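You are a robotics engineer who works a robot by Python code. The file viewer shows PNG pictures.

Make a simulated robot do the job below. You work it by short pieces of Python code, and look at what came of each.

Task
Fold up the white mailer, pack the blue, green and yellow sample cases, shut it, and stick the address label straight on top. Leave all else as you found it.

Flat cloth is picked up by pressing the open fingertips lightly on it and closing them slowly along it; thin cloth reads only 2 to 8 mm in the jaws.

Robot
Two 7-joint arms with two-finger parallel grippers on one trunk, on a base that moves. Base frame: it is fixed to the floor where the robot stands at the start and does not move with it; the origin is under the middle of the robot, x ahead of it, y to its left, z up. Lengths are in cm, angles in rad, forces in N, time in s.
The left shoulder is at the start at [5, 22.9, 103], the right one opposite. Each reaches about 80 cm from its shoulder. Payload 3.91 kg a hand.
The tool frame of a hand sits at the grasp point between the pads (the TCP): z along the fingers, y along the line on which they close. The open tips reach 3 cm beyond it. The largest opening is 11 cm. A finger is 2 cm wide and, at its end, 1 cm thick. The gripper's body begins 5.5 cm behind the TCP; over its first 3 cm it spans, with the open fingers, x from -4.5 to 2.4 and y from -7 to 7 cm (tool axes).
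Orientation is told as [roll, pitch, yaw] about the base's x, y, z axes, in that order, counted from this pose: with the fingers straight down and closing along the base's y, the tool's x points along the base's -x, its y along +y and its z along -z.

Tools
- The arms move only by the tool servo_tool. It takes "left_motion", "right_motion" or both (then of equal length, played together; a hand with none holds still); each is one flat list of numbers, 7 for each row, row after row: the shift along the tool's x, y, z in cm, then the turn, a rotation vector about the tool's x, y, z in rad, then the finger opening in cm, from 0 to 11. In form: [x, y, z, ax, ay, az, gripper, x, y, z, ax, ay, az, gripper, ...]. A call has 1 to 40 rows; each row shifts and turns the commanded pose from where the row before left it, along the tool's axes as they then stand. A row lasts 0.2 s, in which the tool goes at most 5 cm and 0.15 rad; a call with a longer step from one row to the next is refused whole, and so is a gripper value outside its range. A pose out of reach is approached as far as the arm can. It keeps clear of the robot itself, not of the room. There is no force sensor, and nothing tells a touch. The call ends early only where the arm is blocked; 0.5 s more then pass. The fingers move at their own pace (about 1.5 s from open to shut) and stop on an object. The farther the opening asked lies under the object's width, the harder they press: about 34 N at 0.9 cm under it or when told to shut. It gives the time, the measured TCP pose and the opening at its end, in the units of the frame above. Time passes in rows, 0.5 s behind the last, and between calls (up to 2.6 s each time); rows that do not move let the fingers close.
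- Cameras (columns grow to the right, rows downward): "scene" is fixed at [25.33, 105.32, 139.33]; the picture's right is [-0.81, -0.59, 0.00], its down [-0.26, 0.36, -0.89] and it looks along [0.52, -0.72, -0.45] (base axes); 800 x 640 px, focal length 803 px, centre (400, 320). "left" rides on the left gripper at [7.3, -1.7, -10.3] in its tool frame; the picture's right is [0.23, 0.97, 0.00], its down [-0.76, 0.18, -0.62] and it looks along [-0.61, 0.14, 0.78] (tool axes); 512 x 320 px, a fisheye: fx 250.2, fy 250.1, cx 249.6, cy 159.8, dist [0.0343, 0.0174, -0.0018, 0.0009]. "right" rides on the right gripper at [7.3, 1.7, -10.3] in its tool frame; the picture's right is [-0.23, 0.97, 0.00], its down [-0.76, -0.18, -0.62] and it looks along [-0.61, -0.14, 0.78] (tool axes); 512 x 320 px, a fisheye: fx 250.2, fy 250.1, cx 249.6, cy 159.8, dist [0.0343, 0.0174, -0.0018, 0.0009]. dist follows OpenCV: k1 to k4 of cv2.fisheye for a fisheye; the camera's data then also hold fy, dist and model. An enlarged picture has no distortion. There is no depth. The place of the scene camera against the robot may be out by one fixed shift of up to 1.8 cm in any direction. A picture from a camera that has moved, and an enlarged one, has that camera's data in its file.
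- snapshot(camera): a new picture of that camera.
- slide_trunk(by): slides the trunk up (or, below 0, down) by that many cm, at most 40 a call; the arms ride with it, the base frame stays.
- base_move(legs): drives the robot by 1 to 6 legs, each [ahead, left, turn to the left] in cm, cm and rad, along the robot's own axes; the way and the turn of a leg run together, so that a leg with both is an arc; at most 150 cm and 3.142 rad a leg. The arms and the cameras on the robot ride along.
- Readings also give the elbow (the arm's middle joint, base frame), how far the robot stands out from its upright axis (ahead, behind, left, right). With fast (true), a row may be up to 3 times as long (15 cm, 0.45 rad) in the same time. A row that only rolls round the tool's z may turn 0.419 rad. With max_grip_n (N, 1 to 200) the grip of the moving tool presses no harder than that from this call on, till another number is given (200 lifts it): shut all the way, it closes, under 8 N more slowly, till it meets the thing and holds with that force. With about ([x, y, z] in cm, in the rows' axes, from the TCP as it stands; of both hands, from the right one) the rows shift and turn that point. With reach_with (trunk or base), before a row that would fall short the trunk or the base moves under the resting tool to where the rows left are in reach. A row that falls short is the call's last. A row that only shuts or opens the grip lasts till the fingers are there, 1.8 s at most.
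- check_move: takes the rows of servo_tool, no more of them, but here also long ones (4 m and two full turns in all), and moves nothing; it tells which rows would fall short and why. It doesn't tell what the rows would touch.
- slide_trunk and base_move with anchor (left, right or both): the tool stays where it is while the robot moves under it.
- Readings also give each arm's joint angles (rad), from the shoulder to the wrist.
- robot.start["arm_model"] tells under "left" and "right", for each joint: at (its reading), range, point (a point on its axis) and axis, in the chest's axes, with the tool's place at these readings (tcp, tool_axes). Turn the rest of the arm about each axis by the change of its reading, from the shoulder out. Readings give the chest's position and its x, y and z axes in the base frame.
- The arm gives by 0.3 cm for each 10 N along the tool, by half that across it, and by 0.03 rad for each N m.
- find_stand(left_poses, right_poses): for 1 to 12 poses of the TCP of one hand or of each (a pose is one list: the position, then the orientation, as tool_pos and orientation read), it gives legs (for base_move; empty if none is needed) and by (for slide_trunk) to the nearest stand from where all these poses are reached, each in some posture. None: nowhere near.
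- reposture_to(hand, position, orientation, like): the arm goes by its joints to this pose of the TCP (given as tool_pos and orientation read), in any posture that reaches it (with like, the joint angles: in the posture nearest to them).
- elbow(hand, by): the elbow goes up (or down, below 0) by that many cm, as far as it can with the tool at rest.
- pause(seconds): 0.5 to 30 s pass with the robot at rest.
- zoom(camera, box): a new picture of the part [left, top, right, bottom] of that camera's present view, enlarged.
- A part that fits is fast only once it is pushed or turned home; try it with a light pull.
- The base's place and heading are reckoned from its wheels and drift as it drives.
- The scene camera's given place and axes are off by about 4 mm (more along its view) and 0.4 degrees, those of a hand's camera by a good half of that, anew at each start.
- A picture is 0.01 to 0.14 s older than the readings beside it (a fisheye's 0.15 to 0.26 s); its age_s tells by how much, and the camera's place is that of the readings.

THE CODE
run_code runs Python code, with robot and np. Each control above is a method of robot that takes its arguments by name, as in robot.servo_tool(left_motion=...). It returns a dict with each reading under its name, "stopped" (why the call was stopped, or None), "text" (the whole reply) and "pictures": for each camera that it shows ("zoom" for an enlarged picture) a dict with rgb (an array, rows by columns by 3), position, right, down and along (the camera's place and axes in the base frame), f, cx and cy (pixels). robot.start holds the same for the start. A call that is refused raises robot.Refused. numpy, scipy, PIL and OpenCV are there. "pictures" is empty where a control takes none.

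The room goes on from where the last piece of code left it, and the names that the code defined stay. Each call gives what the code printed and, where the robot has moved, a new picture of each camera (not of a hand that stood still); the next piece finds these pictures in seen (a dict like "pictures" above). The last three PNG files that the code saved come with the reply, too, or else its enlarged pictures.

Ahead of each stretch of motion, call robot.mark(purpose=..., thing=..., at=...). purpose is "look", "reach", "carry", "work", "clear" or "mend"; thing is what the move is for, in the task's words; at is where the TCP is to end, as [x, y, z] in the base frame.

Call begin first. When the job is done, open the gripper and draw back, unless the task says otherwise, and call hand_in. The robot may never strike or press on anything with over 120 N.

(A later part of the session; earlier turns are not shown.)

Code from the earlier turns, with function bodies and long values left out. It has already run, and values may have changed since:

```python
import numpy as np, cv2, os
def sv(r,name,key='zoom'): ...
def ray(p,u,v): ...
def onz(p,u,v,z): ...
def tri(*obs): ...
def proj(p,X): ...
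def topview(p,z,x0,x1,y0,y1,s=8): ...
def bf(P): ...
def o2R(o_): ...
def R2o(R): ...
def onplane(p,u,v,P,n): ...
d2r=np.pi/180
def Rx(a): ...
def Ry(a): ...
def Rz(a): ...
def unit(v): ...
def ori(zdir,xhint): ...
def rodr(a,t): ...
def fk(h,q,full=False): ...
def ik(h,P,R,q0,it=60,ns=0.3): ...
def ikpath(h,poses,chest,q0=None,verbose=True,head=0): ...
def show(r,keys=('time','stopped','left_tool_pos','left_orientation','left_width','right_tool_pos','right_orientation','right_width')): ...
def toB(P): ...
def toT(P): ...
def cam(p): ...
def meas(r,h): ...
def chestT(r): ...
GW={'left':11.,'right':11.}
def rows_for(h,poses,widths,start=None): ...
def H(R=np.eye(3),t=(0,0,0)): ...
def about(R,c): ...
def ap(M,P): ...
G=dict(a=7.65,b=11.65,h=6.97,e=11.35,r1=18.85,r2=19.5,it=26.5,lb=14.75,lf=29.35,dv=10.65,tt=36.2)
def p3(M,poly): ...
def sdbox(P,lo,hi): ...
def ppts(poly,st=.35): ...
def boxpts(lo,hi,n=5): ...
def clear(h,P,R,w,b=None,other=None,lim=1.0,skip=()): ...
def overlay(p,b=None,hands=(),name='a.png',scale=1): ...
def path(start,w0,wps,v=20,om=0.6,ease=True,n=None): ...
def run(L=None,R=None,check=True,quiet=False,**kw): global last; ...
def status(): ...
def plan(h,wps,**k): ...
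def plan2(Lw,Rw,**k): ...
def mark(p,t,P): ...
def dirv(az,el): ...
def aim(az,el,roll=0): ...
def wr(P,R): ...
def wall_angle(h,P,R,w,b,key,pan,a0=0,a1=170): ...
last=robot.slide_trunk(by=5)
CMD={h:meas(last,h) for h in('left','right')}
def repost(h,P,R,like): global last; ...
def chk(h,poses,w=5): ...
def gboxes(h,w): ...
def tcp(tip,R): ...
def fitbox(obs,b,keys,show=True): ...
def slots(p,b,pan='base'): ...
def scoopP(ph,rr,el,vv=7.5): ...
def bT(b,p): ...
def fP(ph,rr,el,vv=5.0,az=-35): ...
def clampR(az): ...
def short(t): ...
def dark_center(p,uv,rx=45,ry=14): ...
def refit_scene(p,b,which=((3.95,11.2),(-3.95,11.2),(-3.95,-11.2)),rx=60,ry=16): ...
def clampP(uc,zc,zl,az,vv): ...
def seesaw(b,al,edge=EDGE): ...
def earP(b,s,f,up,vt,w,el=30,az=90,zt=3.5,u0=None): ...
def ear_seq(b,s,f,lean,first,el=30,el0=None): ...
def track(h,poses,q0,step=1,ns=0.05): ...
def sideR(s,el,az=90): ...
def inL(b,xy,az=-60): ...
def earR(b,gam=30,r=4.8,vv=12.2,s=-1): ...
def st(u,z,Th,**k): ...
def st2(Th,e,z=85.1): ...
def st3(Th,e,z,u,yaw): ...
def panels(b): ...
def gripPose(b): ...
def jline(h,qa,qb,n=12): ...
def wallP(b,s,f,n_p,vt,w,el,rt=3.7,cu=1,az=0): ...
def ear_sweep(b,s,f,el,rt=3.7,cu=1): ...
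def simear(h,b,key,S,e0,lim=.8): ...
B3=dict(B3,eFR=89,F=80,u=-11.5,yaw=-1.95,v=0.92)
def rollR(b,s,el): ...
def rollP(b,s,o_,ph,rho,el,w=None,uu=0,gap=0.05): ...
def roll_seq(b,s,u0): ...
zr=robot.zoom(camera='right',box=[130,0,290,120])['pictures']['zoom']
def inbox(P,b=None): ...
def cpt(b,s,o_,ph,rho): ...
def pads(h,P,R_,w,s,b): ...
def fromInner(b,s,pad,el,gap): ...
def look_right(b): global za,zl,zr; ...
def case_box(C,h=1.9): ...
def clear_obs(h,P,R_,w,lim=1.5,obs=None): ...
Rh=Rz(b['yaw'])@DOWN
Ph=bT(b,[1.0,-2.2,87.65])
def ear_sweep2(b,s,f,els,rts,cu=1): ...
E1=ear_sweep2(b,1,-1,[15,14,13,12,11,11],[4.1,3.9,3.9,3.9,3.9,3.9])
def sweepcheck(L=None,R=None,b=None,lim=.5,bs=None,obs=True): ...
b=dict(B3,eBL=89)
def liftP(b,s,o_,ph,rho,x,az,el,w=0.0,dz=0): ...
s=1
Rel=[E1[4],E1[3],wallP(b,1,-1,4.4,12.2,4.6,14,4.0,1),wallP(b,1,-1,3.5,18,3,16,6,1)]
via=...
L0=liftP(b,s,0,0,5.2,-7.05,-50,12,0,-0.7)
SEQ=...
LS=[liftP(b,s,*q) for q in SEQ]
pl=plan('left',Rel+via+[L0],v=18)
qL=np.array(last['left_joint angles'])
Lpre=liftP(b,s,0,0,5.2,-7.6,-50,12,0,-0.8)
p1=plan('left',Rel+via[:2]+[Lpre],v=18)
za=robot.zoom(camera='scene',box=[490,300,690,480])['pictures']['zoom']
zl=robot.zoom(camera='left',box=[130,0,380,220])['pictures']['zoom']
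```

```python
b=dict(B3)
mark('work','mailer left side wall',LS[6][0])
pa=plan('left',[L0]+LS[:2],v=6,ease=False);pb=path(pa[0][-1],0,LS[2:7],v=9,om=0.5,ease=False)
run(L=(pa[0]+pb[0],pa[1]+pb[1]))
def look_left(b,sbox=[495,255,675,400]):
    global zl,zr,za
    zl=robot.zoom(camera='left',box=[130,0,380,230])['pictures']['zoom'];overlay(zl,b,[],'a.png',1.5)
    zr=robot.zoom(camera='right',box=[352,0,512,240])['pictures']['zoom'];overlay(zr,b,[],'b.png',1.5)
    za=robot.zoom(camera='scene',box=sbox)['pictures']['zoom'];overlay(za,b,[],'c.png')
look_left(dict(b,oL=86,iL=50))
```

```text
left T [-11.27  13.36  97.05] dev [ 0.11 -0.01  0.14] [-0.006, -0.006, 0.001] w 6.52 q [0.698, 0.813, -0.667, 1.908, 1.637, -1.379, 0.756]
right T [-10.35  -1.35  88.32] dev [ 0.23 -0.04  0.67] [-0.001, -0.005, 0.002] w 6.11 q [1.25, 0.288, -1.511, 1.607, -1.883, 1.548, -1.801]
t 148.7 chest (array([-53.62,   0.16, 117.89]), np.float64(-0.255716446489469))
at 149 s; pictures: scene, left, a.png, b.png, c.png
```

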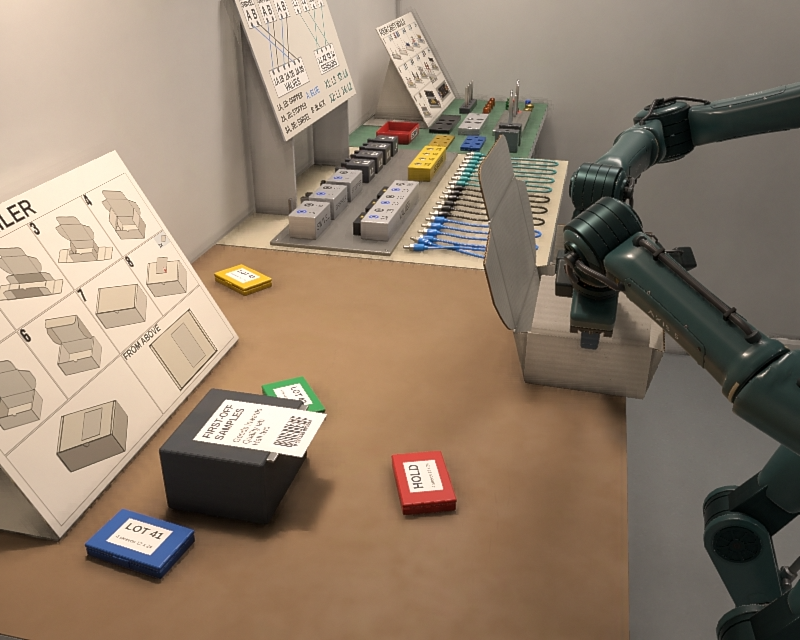

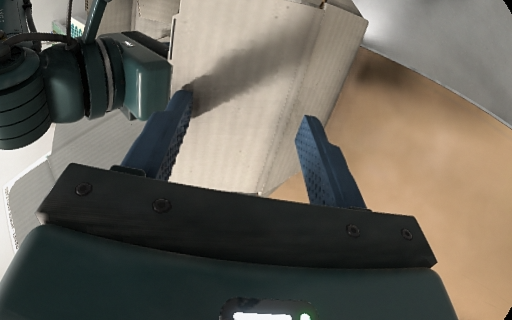

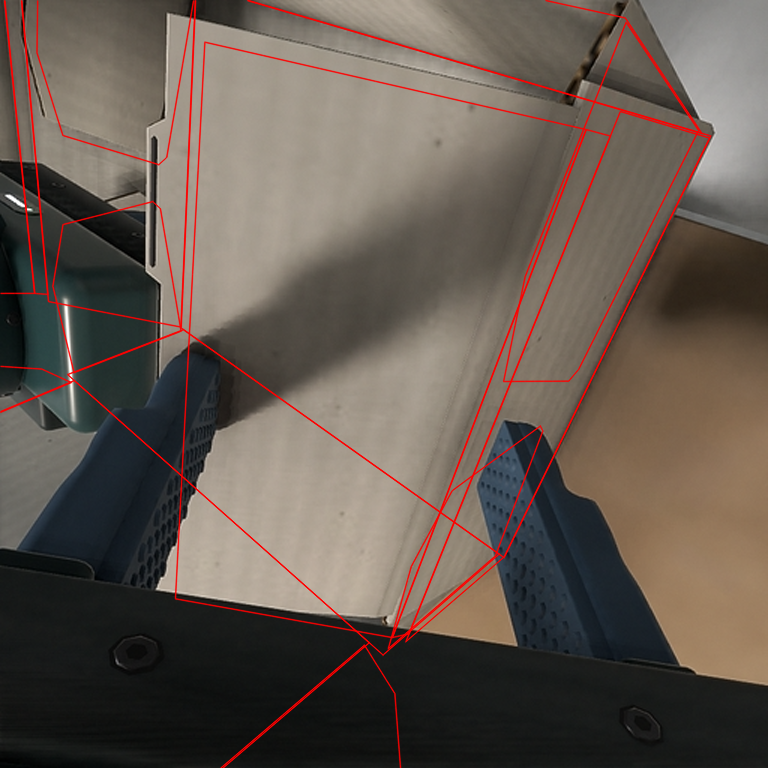

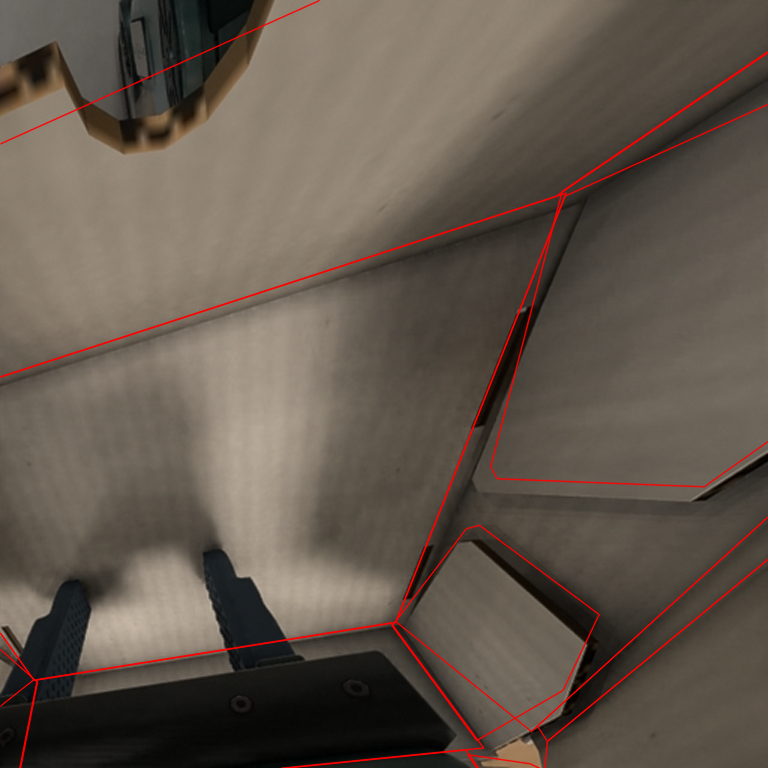

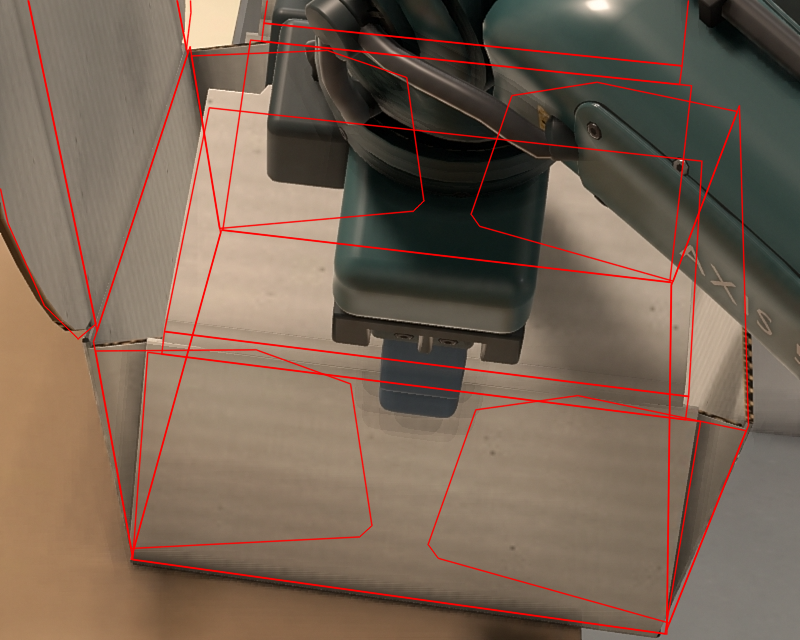

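```python
ca=cam(za)
obs=[(ca,'oL',(7.6,18.85,-.15),148,345),(ca,'oL',(-7.6,18.85,-.15),698,413),(ca,'iL',(6.9,26.5,-.15),207,90)]
f=fitbox(obs,dict(b,oL=90,iL=43),['oL','iL'])
def contact(h,b,s,P,R_,w):
    n='L' if s>0 else 'R';M=panels(b)['i'+n][0];pi_,po_,y,vo=pads(h,P,R_,w,s,b)
    Q=np.array([pi_-y*t for t in(0,.525,1.05)]);q=(Q-M[:3,3])@M[:3,:3];return np.c_[abs(q[:,1])-G['r2'],q[:,2]]
print(contact('left',f,1,*meas(last,'left'),6.52))
Re=Rz(b['yaw'])@ori([0,0,-1],[0,1,0])
def earpt(b,n,d=4.3):
    s_=1 if n[2]=='L' else -1;f_=-1 if n[1]=='F' else 1
    return inbox(ap(panels(b)[n][0],[f_*(14.42-0.32*d/4.6),s_*(11.35+d),0]),b)
for bb in (b,dict(b,F=85,B=84),dict(b,F=90,B=90)): print(earpt(bb,'eFR'),earpt(bb,'eBR'))
Rw=[(bT(b,[0.8,-3.2,93.5]),Rh,6),(bT(b,[0.4,-7,97]),Rz(b['yaw'])@ori([0,0,-1],[-1,1,0]),7),(bT(b,[0.15,-11.35,96.5]),Re,8.3)]
Lw=[liftP(b,1,88.5,58,5.6,-0.3,-90,49,7.2),liftP(b,1,88,76,5.6,-0.3,-90,53,8.2)]
for P,R_,w in Lw: print(np.round(P,1),[np.round(inbox(x),2) for x in pads('left',P,R_,w,1,b)[:2]])
pr=plan('right',Rw,v=16);sweepcheck(None,pr,dict(b,oL=88,iL=70),lim=1);track('right',pr[0],np.array(last['right_joint angles']),4);print(len(pr[0]),short(chk('right',pr[0])))
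```

```text
{'oL': 90.13, 'iL': 39.92} res [0.02 0.06 0.08]
[[ 5.36 -0.07]
 [ 5.88 -0.01]
 [ 6.4   0.05]]
[ -4.6  -11.35   7.15] [  4.92 -11.35   7.27]
[ -3.93 -11.35   6.82] [  4.05 -11.35   6.88]
[ -3.35 -11.35   6.47] [  3.35 -11.35   6.47]
[-11.4  13.   95.8] [array([-0.3 ,  7.39, 10.7 ]), array([-0.3 , 12.82,  5.98])]
[-11.4  12.7  94.4] [array([-0.3 ,  6.65,  9.27]), array([-0.3 , 13.2 ,  4.34])]
0 right [-10.6  -1.5  89. ] [(0.68, 'tip+', 'base'), (0.68, 'tip-', 'base'), (0.98, 'tip+', 'TABLE'), (0.98, 'tip-', 'TABLE')]
15 right [-11.7 -10.2  96.6] [(0.96, 'tip+', 'eBR')]
16 right [-11.7 -10.4  96.5] [(0.88, 'tip+', 'eBR')]
0 [ 1.27  0.3  -1.52  1.63 -1.86  1.55 -1.79] 0.00 0.00 [ 33.9  -30.13  -8.8 ]
4 [ 1.42  0.37 -1.5   1.73 -1.71  1.61 -1.5 ] 0.00 0.00 [ 34.25 -32.39  -4.42]
8 [ 1.48  0.45 -1.53  1.79 -1.65  1.59 -1.04] 0.00 0.00 [ 33.67 -34.62  -2.42]
12 [ 1.52  0.53 -1.58  1.85 -1.62  1.55 -0.59] 0.00 0.00 [ 32.7 -36.9  -1.4]
16 [ 1.54  0.6  -1.62  1.88 -1.61  1.52 -0.25] 0.00 0.00 [ 31.75 -38.67  -0.81]
17 ok
at 149 s; pictures: scene
```

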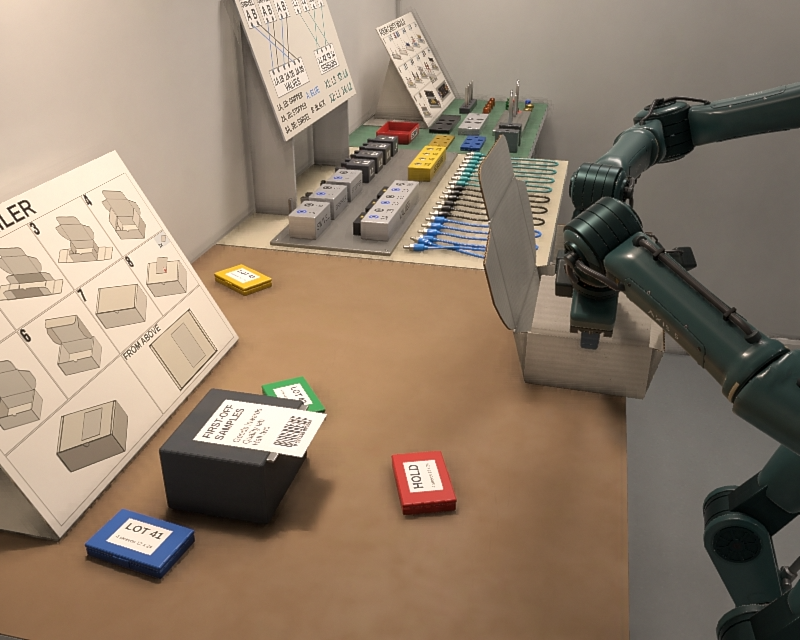

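```python
Lw=[liftP(b,1,88.5,58,5.8,-0.3,-90,49,7.4),liftP(b,1,88,77,5.8,-0.3,-90,53,8.2)]
pl=plan('left',Lw,v=5,om=0.3)
k=len(pl[0]);pr2=([CMD['right']]*k+pr[0],[GW['right']]*k+pr[1])
mark('work','mailer left side wall',Lw[-1][0])
run(L=pl,R=pr2)
b=dict(B3,oL=88,iL=74)
zl=robot.zoom(camera='left',box=[130,0,380,230])['pictures']['zoom'];overlay(zl,b,[],'a.png',1.5)
zr=robot.zoom(camera='right',box=[100,0,420,240])['pictures']['zoom'];overlay(zr,b,[],'b.png',1.7)
za=robot.zoom(camera='scene',box=[495,225,695,400])['pictures']['zoom'];overlay(za,b,[],'c.png')
```

```text
left T [-11.44  12.48  94.4 ] dev [-0.03  0.06  0.08] [-0.005, 0.0, 0.002] w 8.19 q [0.717, 0.78, -0.744, 1.911, 1.518, -1.398, 0.808]
right T [-11.52 -10.49  96.57] dev [ 0.22 -0.06  0.07] [-0.003, -0.001, 0.003] w 8.25 q [1.286, 0.569, -1.307, 1.88, -1.768, 1.745, -0.284]
t 154.0 chest (array([-53.72,   0.23, 117.97]), np.float64(-0.255716446489469))
at 154 s; pictures: scene, right, left, a.png, b.png, c.png
```

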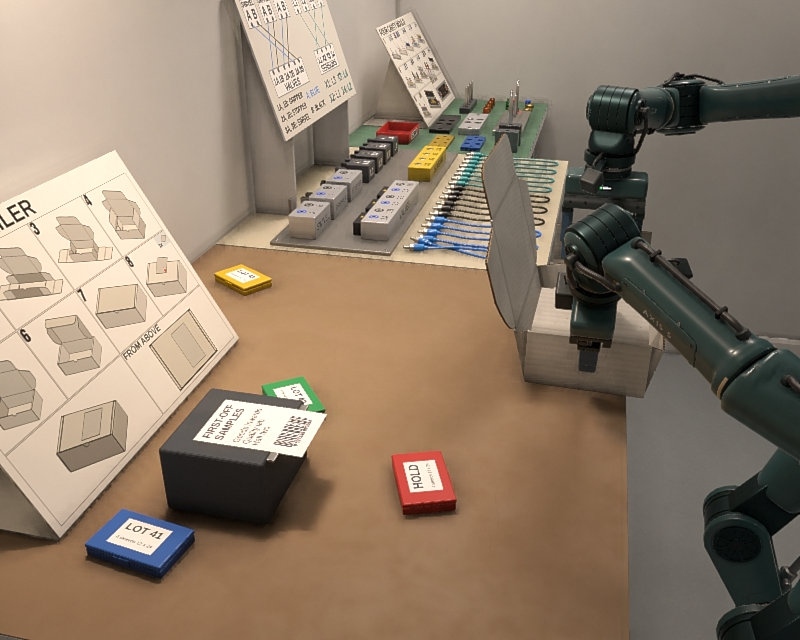

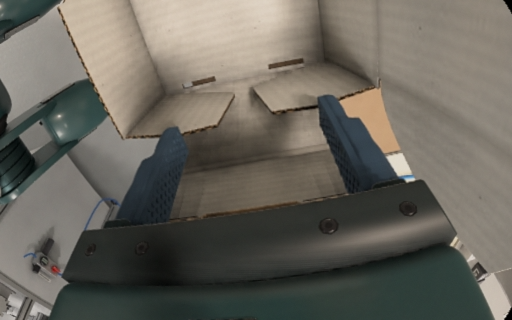

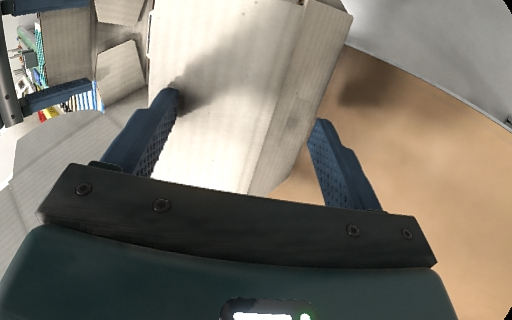

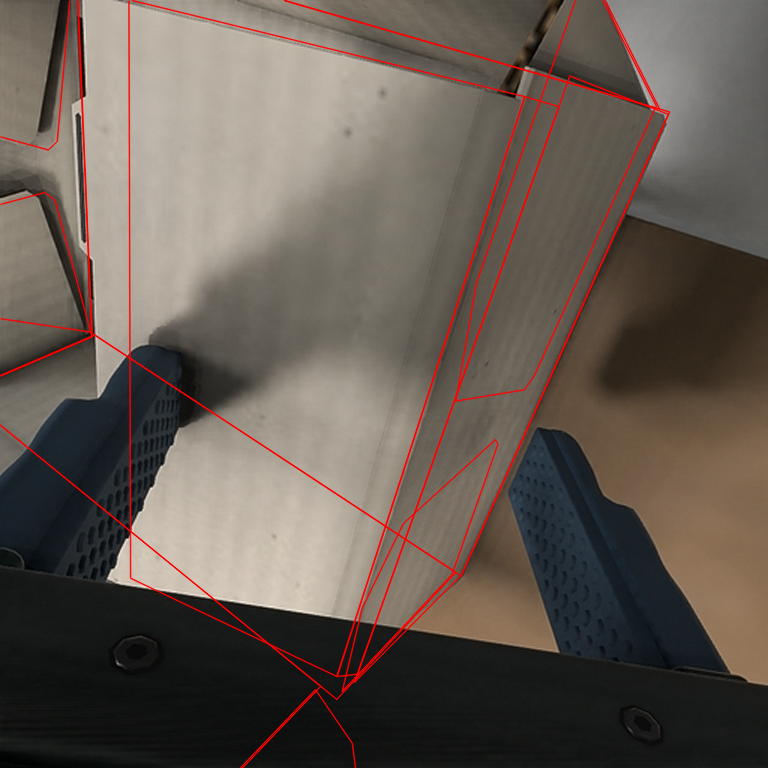

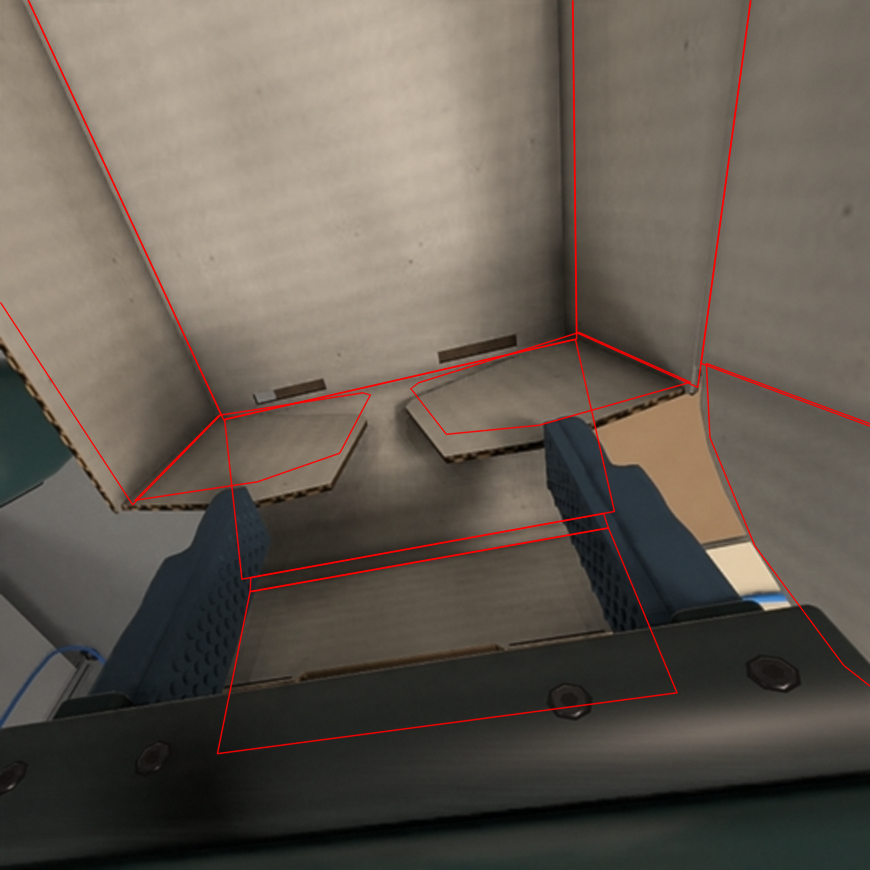

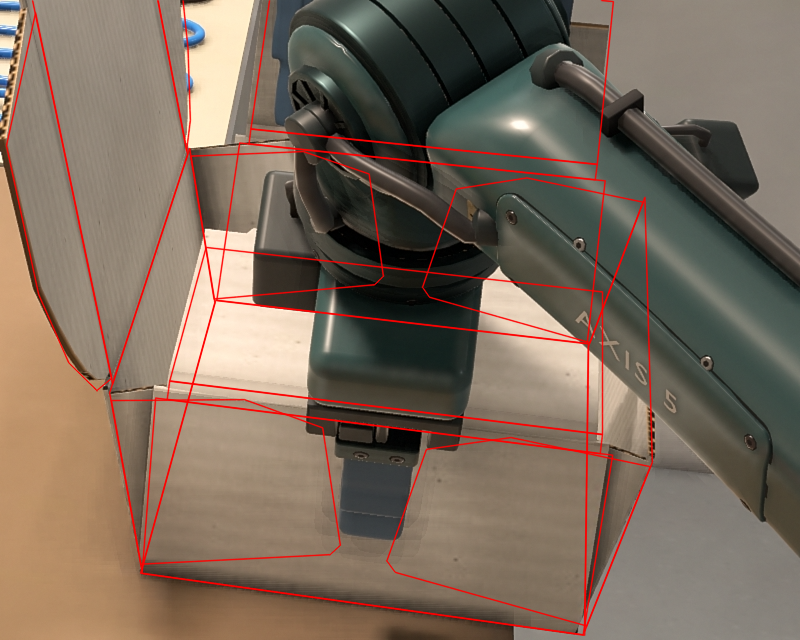

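```python
ca=cam(za)
obs=[(ca,'oL',(7.6,18.85,-.15),156,390),(ca,'oL',(-7.6,18.85,-.15),608,452),(ca,'iL',(6.9,26.5,-.15),205,230)]
f=fitbox(obs,dict(b,oL=90,iL=70),['oL','iL'])
print(contact('left',f,1,*meas(last,'left'),8.19))
cl=cam(zl);k=1.5
obs=[(cl,'oL',(-7.6,18.85,-.15),526/k,68/k),(cl,'iL',(-7.2,19.5,-.15),484/k,88/k),(cl,'oL',(-7.6,11.65,-.15),667/k,118/k)]
f2=fitbox(obs,dict(b,oL=90,iL=70),['oL','v'])
cr=cam(zr);k=1.7
obs=[(cr,'eFR',(-12.82,-18.45,0),332/k,486/k),(cr,'eBR',(12.82,-18.45,0),447/k,458/k),(cr,'eFR',(-14.42,-11.5,0),125/k,508/k),(cr,'eBR',(14.42,-11.5,0),688/k,392/k),(cr,'base',(3.95,-11.1),478/k,349/k),(cr,'base',(-3.95,-11.1),290/k,392/k)]
f3=fitbox(obs,b,['eFR','eBR','F','B','u','v'])
```

```text
{'oL': 91.85, 'iL': 66.7} res [0.1  0.15 0.09]
[[ 4.83  0.16]
 [ 5.34  0.02]
 [ 5.85 -0.12]]
{'oL': 93.11, 'v': 0.79} res [0.12 0.11 0.08]
{'eFR': 82.68, 'eBR': 85.07, 'F': 77.17, 'B': 74.99, 'u': -11.77, 'v': 0.8} res [0.04 0.09 0.12 0.21 0.11 0.13]
at 154 s; pictures: none, as the robot has not moved
```

```python
Lw=[liftP(b,1,88,72,5.3,-0.3,-90,55,7.6)]
print(np.round(Lw[0][0]-CMD['left'][0],2),[np.round(inbox(x),2) for x in pads('left',*Lw[0],1,b)[:2]],[np.round(inbox(x),2) for x in pads('left',*CMD['left'],GW['left'],1,b)[:2]])
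Rw=[(bT(b,[-0.1,-11.75,95.35]),Re,8.3),(bT(b,[-0.2,-11.7,94.8]),Re,7.0),(bT(b,[-0.3,-11.65,94.1]),Re,5.6)]
pr=plan('right',Rw,n=9);pl=plan('left',Lw,n=3)
mark('work','mailer right ears',Rw[-1][0])
run(L=pl,R=pr)
b=dict(B3,oL=89,iL=72,F=90,B=90,eFR=85,eBR=86)
def look3(b):
    global zl,zr,za
    zl=robot.zoom(camera='left',box=[130,0,380,230])['pictures']['zoom'];overlay(zl,b,[],'a.png',1.5)
    zr=robot.zoom(camera='right',box=[100,0,420,240])['pictures']['zoom'];overlay(zr,b,[],'b.png',1.7)
    za=robot.zoom(camera='scene',box=[495,225,695,400])['pictures']['zoom'];overlay(za,b,[],'c.png')
look3(b)
```

```text
[0.01 0.42 0.63] [array([-0.3 ,  7.09,  9.51]), array([-0.3 , 13.31,  5.16])] [array([-0.3 ,  6.42,  9.24]), array([-0.3 , 12.97,  4.3 ])]
left T [-11.33  12.87  95.09] dev [0.07 0.03 0.15] [-0.003, 0.003, 0.005] w 7.59 q [0.747, 0.782, -0.754, 1.92, 1.506, -1.435, 0.84]
right T [-11.9  -10.66  94.91] dev [0.3  0.05 0.81] [-0.001, -0.003, 0.002] w 5.49 q [1.257, 0.581, -1.326, 1.888, -1.803, 1.716, -0.29]
t 155.9 chest (array([-53.6 ,   0.18, 117.91]), np.float64(-0.255716446489469))
at 156 s; pictures: scene, right, left, a.png, b.png, c.png
```

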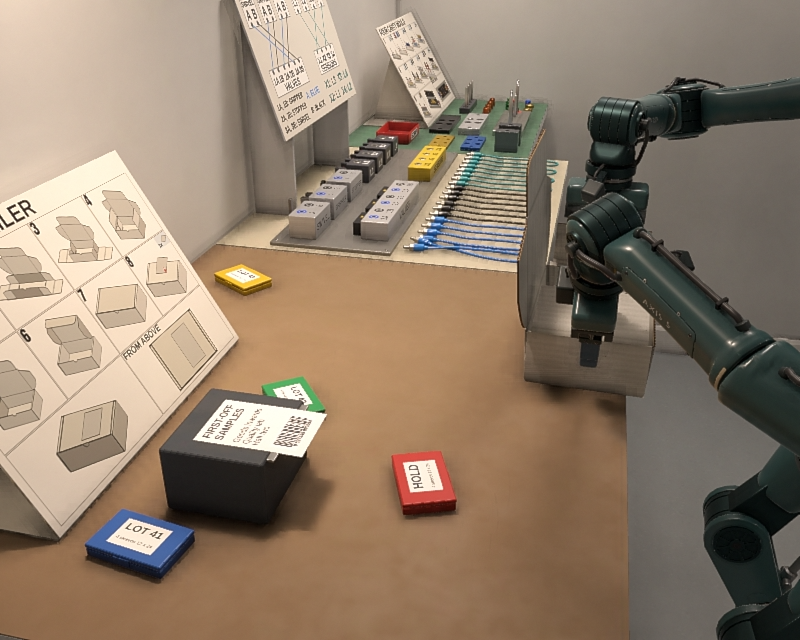

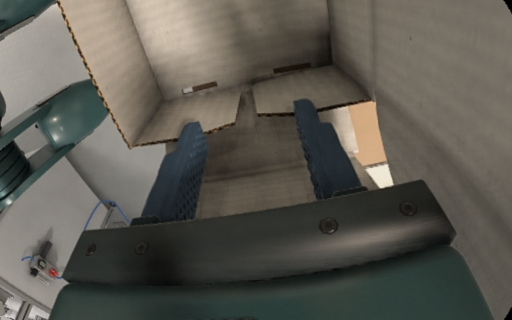

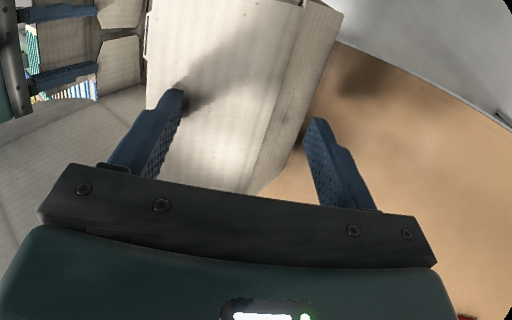

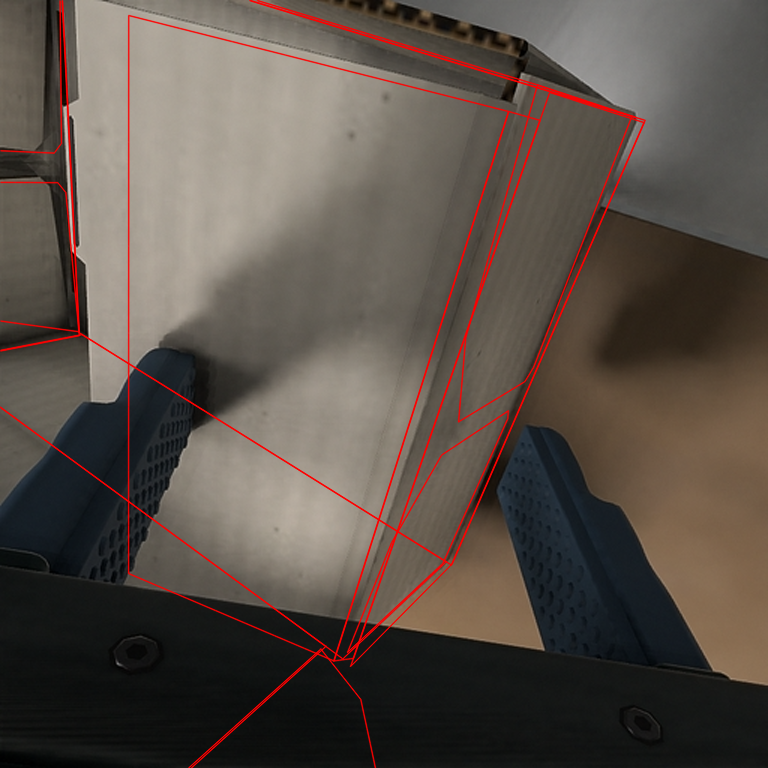

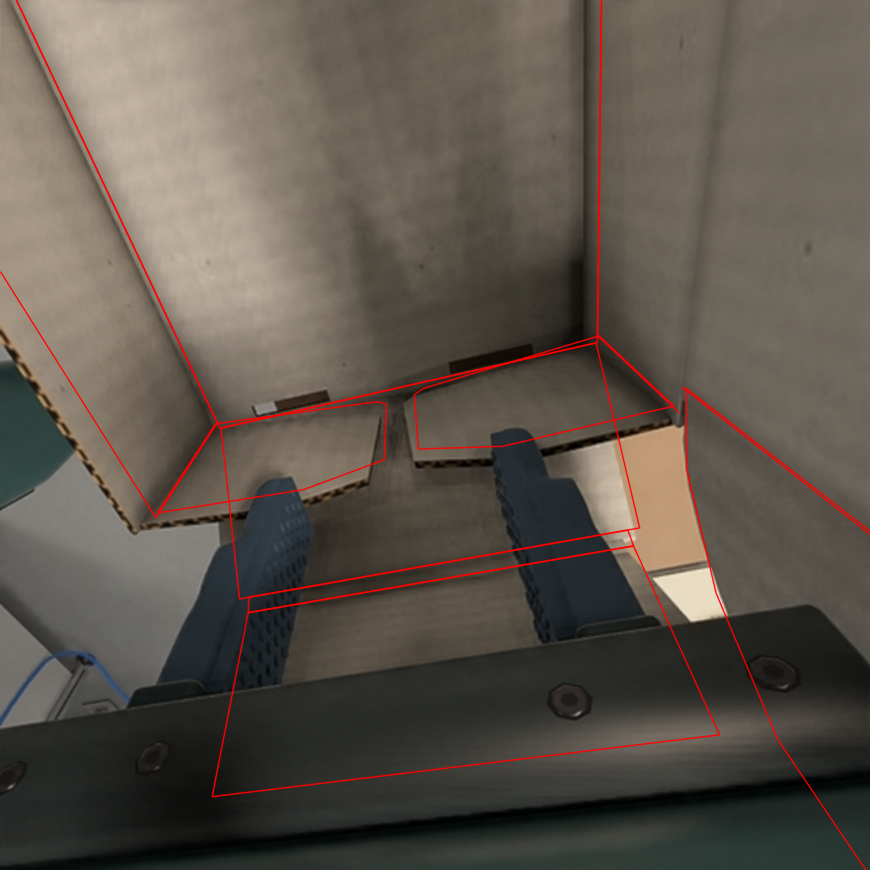

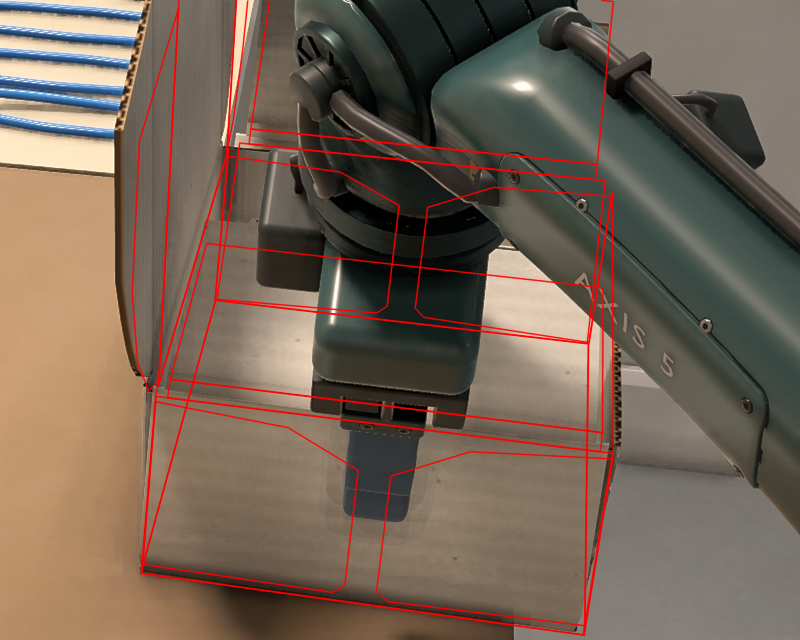

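```python
b=dict(B3,F=88,B=88,eFR=85,eBR=86,eFL=90,eBL=90,v=0.8,u=-11.6)
S=[(88.5,92,5.3,61,1.0),(89,112,5.3,71,.5),(89,132,5.35,82,.3)]
wps=[rollP(b,1,o_,ph,rho,el,None,-0.2,gap) for o_,ph,rho,el,gap in S]
for (o_,ph,*_),(P,R_,w) in zip(S,wps): print(np.round(P,1),round(w,2),[np.round(inbox(x,b),2) for x in pads('left',P,R_,w,1,b)[:2]],clear('left',P,R_,w,dict(b,oL=o_,iL=ph),other=('right',*CMD['right'],GW['right']),lim=0.3))
mark('work','mailer left side wall',wps[-1][0])
run(L=plan('left',wps,v=5,om=0.35))
look3(dict(b,oL=89,iL=128))
```

```text
[-11.4  11.9  93.8] 7.16 [array([-0.2 ,  6.54,  7.77]), array([-0.2, 12.8,  4.3])] [(0.01, 'tip-', 'iL')]
[-11.4  11.2  93. ] 6.01 [array([-0.2 ,  6.62,  5.96]), array([-0.2, 12.3,  4. ])] [(0.0, 'tip-', 'iL')]
[-11.5  10.9  92.1] 4.84 [array([-0.2 ,  7.31,  4.3 ]), array([-0.2 , 12.1 ,  3.63])] [(0.03, 'tip-', 'iL'), (0.26, 'tip+', 'oL')]
left T [-11.43  10.77  92.05] dev [ 0.03 -0.15 -0.04] [-0.003, -0.004, 0.003] w 4.86 q [0.948, 0.581, -1.031, 1.89, 1.185, -1.735, 1.087]
right T [-11.91 -10.62  94.9 ] dev [0.29 0.09 0.8 ] [0.001, -0.003, 0.002] w 5.47 q [1.257, 0.579, -1.325, 1.888, -1.803, 1.714, -0.288]
t 158.7 chest (array([-53.62,   0.16, 117.9 ]), np.float64(-0.255716446489469))
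at 159 s; pictures: scene, left, a.png, b.png, c.png
```

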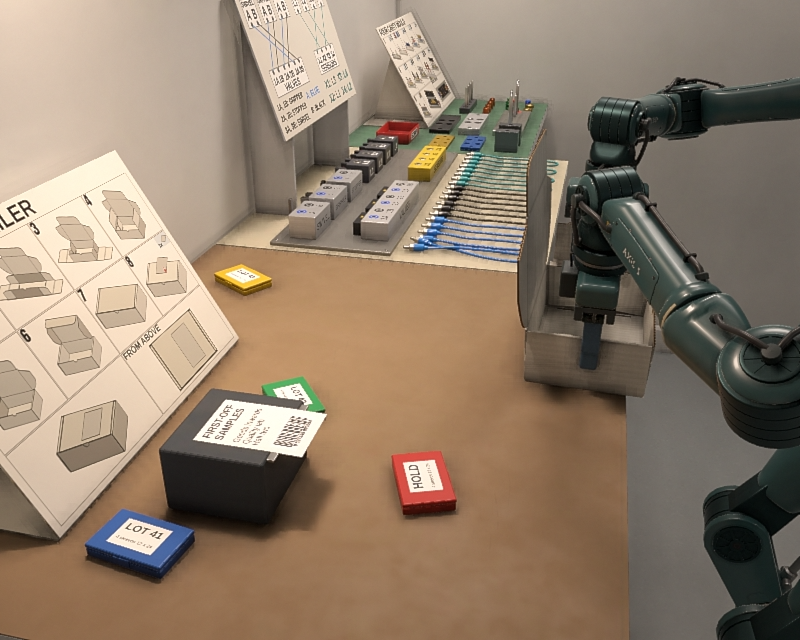

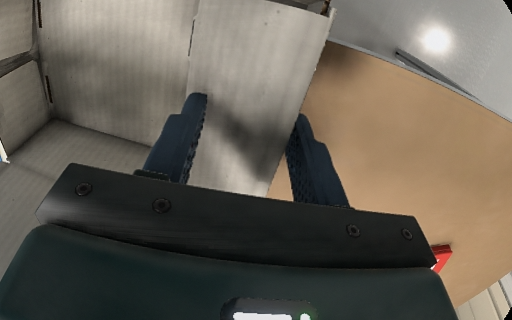

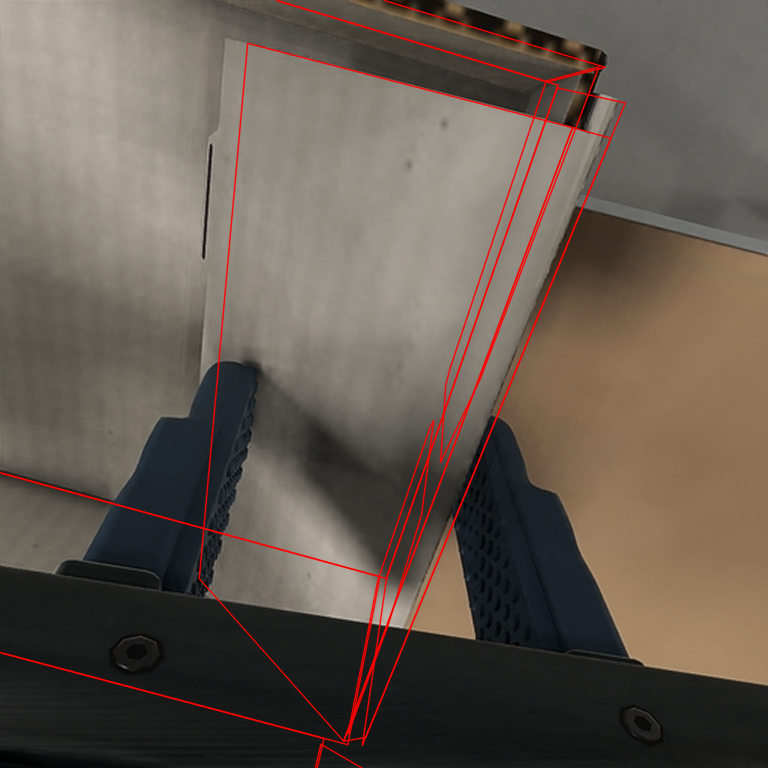

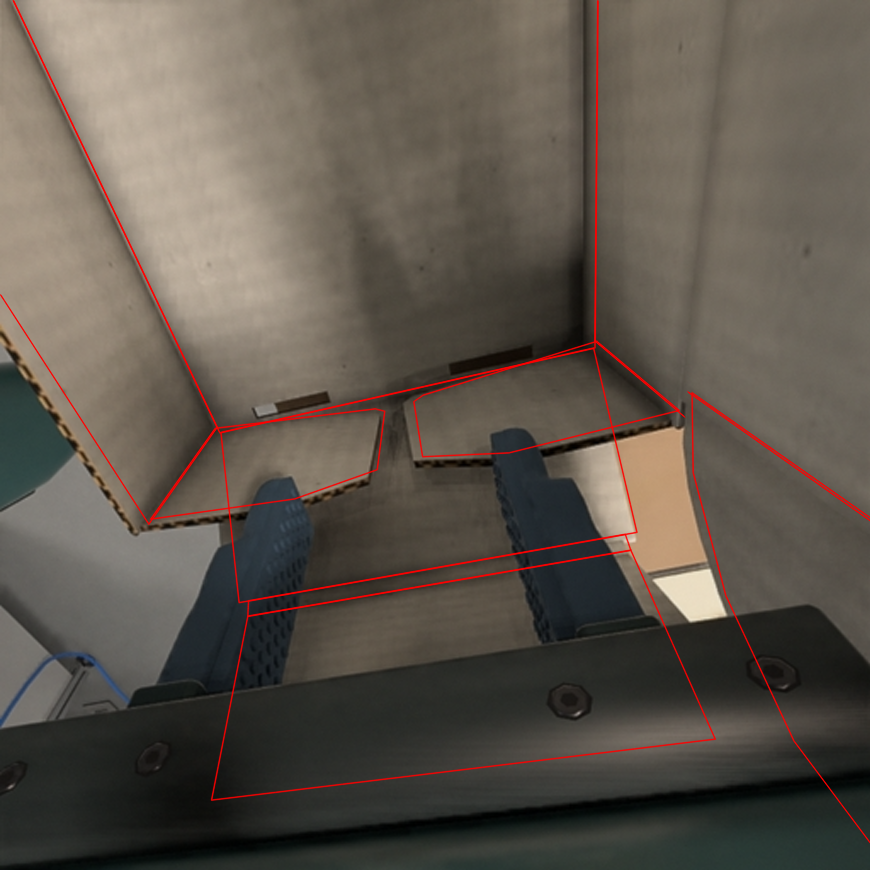

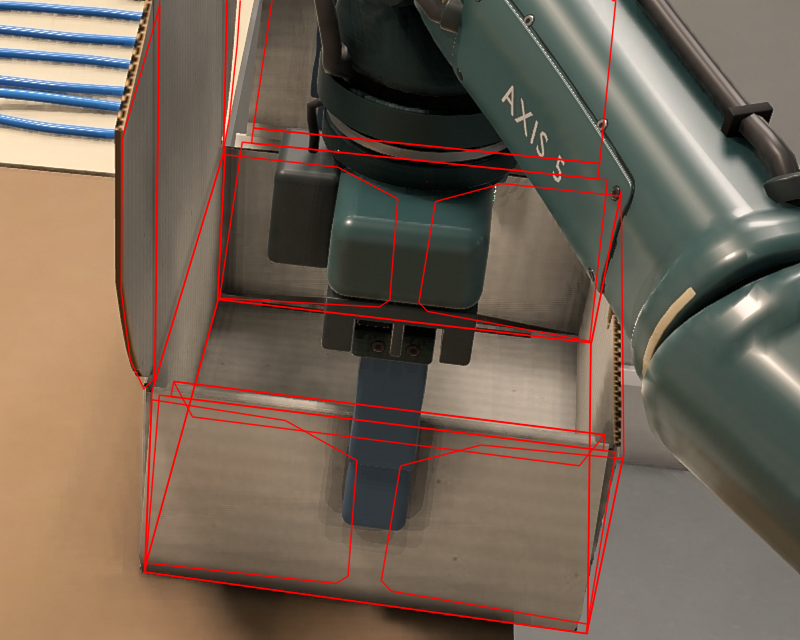

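```python
S=[(89.5,150,5.5,89,.1),(90,165,5.65,90,0.0)]
wps=[rollP(b,1,o_,ph,rho,el,None,-0.2,gap) for o_,ph,rho,el,gap in S]
Rv=rollR(b,1,90)
wps+=[(bT(b,[-0.2,11.33,89.75]),Rv,0.9),(bT(b,[-0.2,11.33,89.7]),Rv,0.0)]
for P,R_,w in wps: print(np.round(P,2),round(w,2))
pl=plan('left',wps,n=10,ease=False)
Pd=bT(b,[-0.2,11.33,89.1])
pl=(pl[0]+[pl[0][-1]]*2+[((pl[0][-1][0]+Pd)/2,Rv),(Pd,Rv)],pl[1]+[0]*4)
mark('work','mailer left side wall',Pd)
r=run(L=pl);print(r['text'][:600])
look3(dict(b,oL=90,iL=180))
```

```text
[-11.45  10.95  91.05] 3.6
[-11.44  11.42  90.15] 2.37
[-11.41  12.13  89.75] 0.9
[-11.41  12.13  89.7 ] 0.0
left T [-11.36  11.7   90.77] dev [ 0.05 -0.43  1.67] [-0.029, -0.004, -0.004] w 1.83 q [0.963, 0.564, -1.093, 1.857, 1.121, -1.785, 1.084]
right T [-11.93 -10.63  94.9 ] dev [0.26 0.08 0.8 ] [0.001, -0.005, 0.002] w 5.47 q [1.255, 0.579, -1.325, 1.883, -1.805, 1.71, -0.29]
t 161.8 chest (array([-53.86,   0.09, 117.96]), np.float64(-0.255716446489469))
time: 161.8
left_tool_pos: [56.45, 19.17, 90.77]
left_orientation: [-0.029, -0.005, 0.35]
left_width: 1.83
left_joint angles: [0.963, 0.564, -1.093, 1.857, 1.121, -1.785, 1.084]
left_elbow: [33.46, 38.26, 103.23]
right_tool_pos: [64.36, -1.72, 94.9]
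right_orientation: [0.005, 0.001, -1.215]
right_width: 5.47
right_joint angles: [1.255, 0.579, -1.325, 1.883, -1.805, 1.71, -0.29]
right_elbow: [64.63, -31.35, 109.82]
left joints allow a turn about the tool's z of: [4.189, -2.094]
trunk travel left (down, up): [-40.0, 10.3]
robot x, y, heading: [21.63, -7.45, 0.383]
stands out: [47.4, 29.5, 44.7,
at 162 s; pictures: scene, left, a.png, b.png, c.png
```

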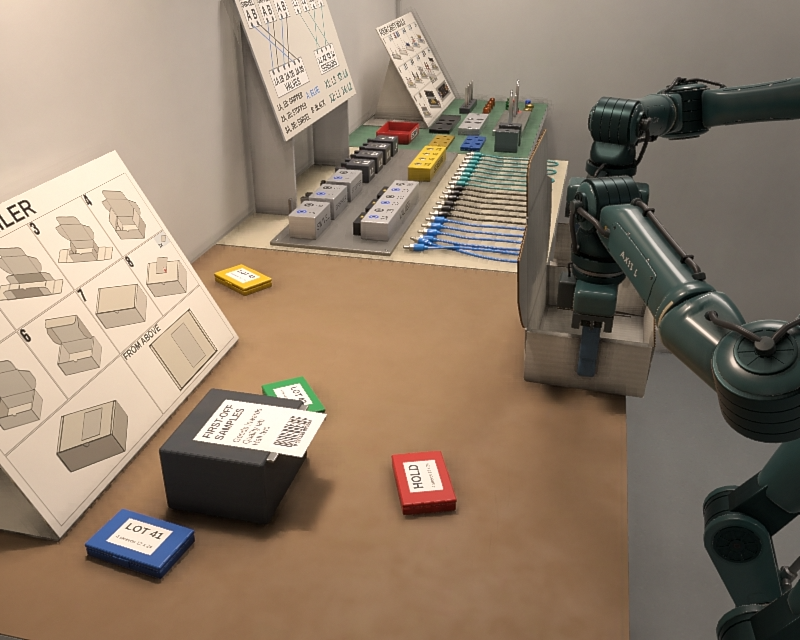

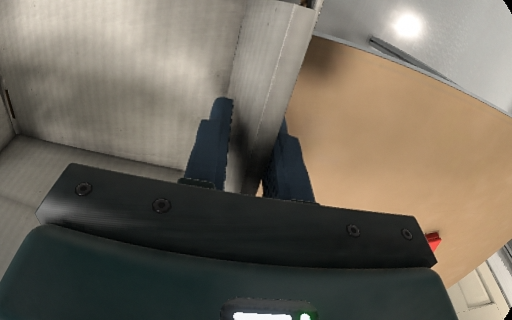

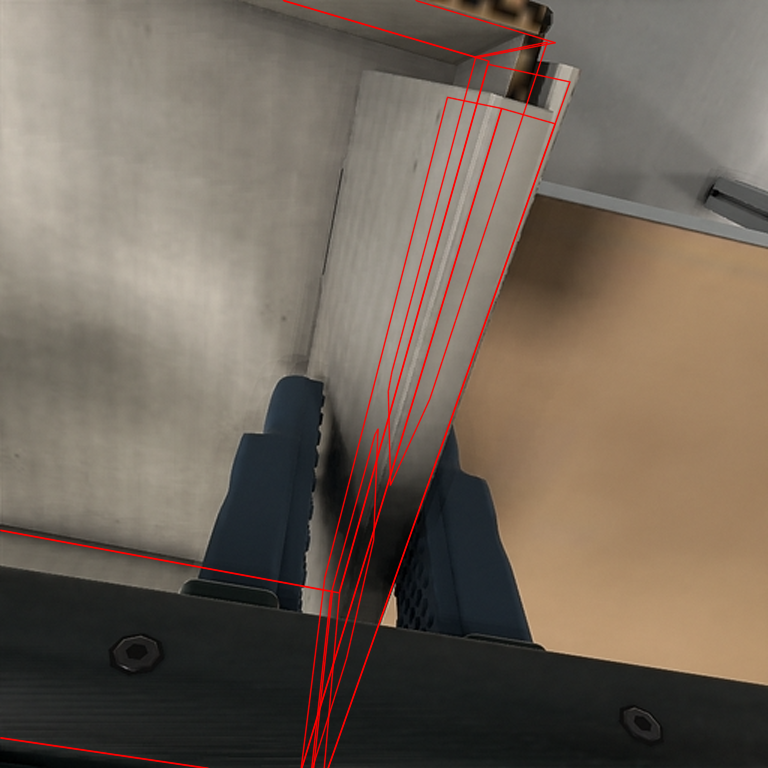

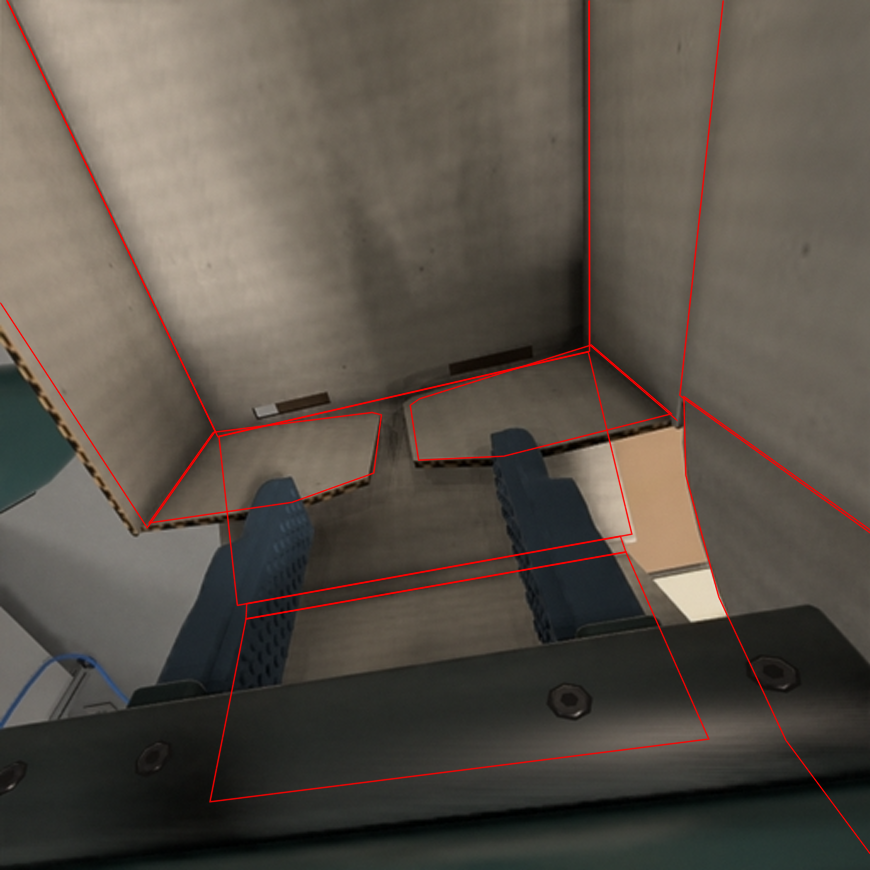

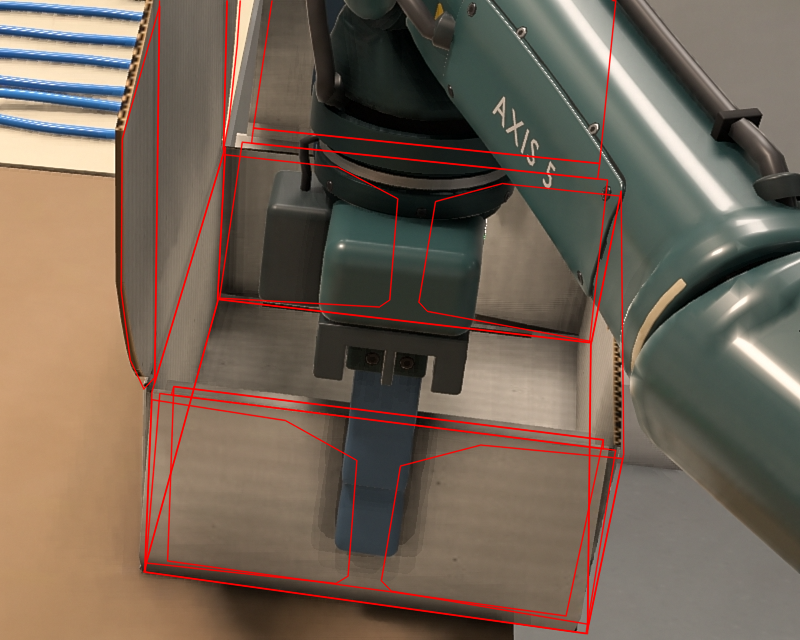

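```python
Pu=bT(b,[-0.2,11.25,90.85])
pl=plan('left',[(Pu,Rv,0)],n=3,ease=False);pl=(pl[0]+[pl[0][-1]]*1,pl[1]+[0]*1)
mark('work','mailer left side wall',Pu)
r=run(L=pl)
zl=robot.zoom(camera='left',box=[170,0,340,170])['pictures']['zoom'];overlay(zl,dict(b,oL=90,iL=180),[],'a.png',1.6)
za=robot.zoom(camera='scene',box=[515,315,665,405])['pictures']['zoom'];overlay(za,None,[],'c.png')
```

```text
left T [-11.33  12.18  90.82] dev [ 0.09  0.13 -0.03] [0.008, -0.007, -0.002] w 0.87 q [0.997, 0.567, -1.131, 1.866, 1.129, -1.799, 1.112]
right T [-11.95 -10.54  94.97] dev [0.25 0.17 0.87] [-0.001, -0.004, 0.005] w 5.47 q [1.239, 0.576, -1.306, 1.888, -1.813, 1.73, -0.293]
t 163.2 chest (array([-53.7 ,   0.31, 117.98]), np.float64(-0.255716446489469))
at 163 s; pictures: scene, left, a.png, c.png
```

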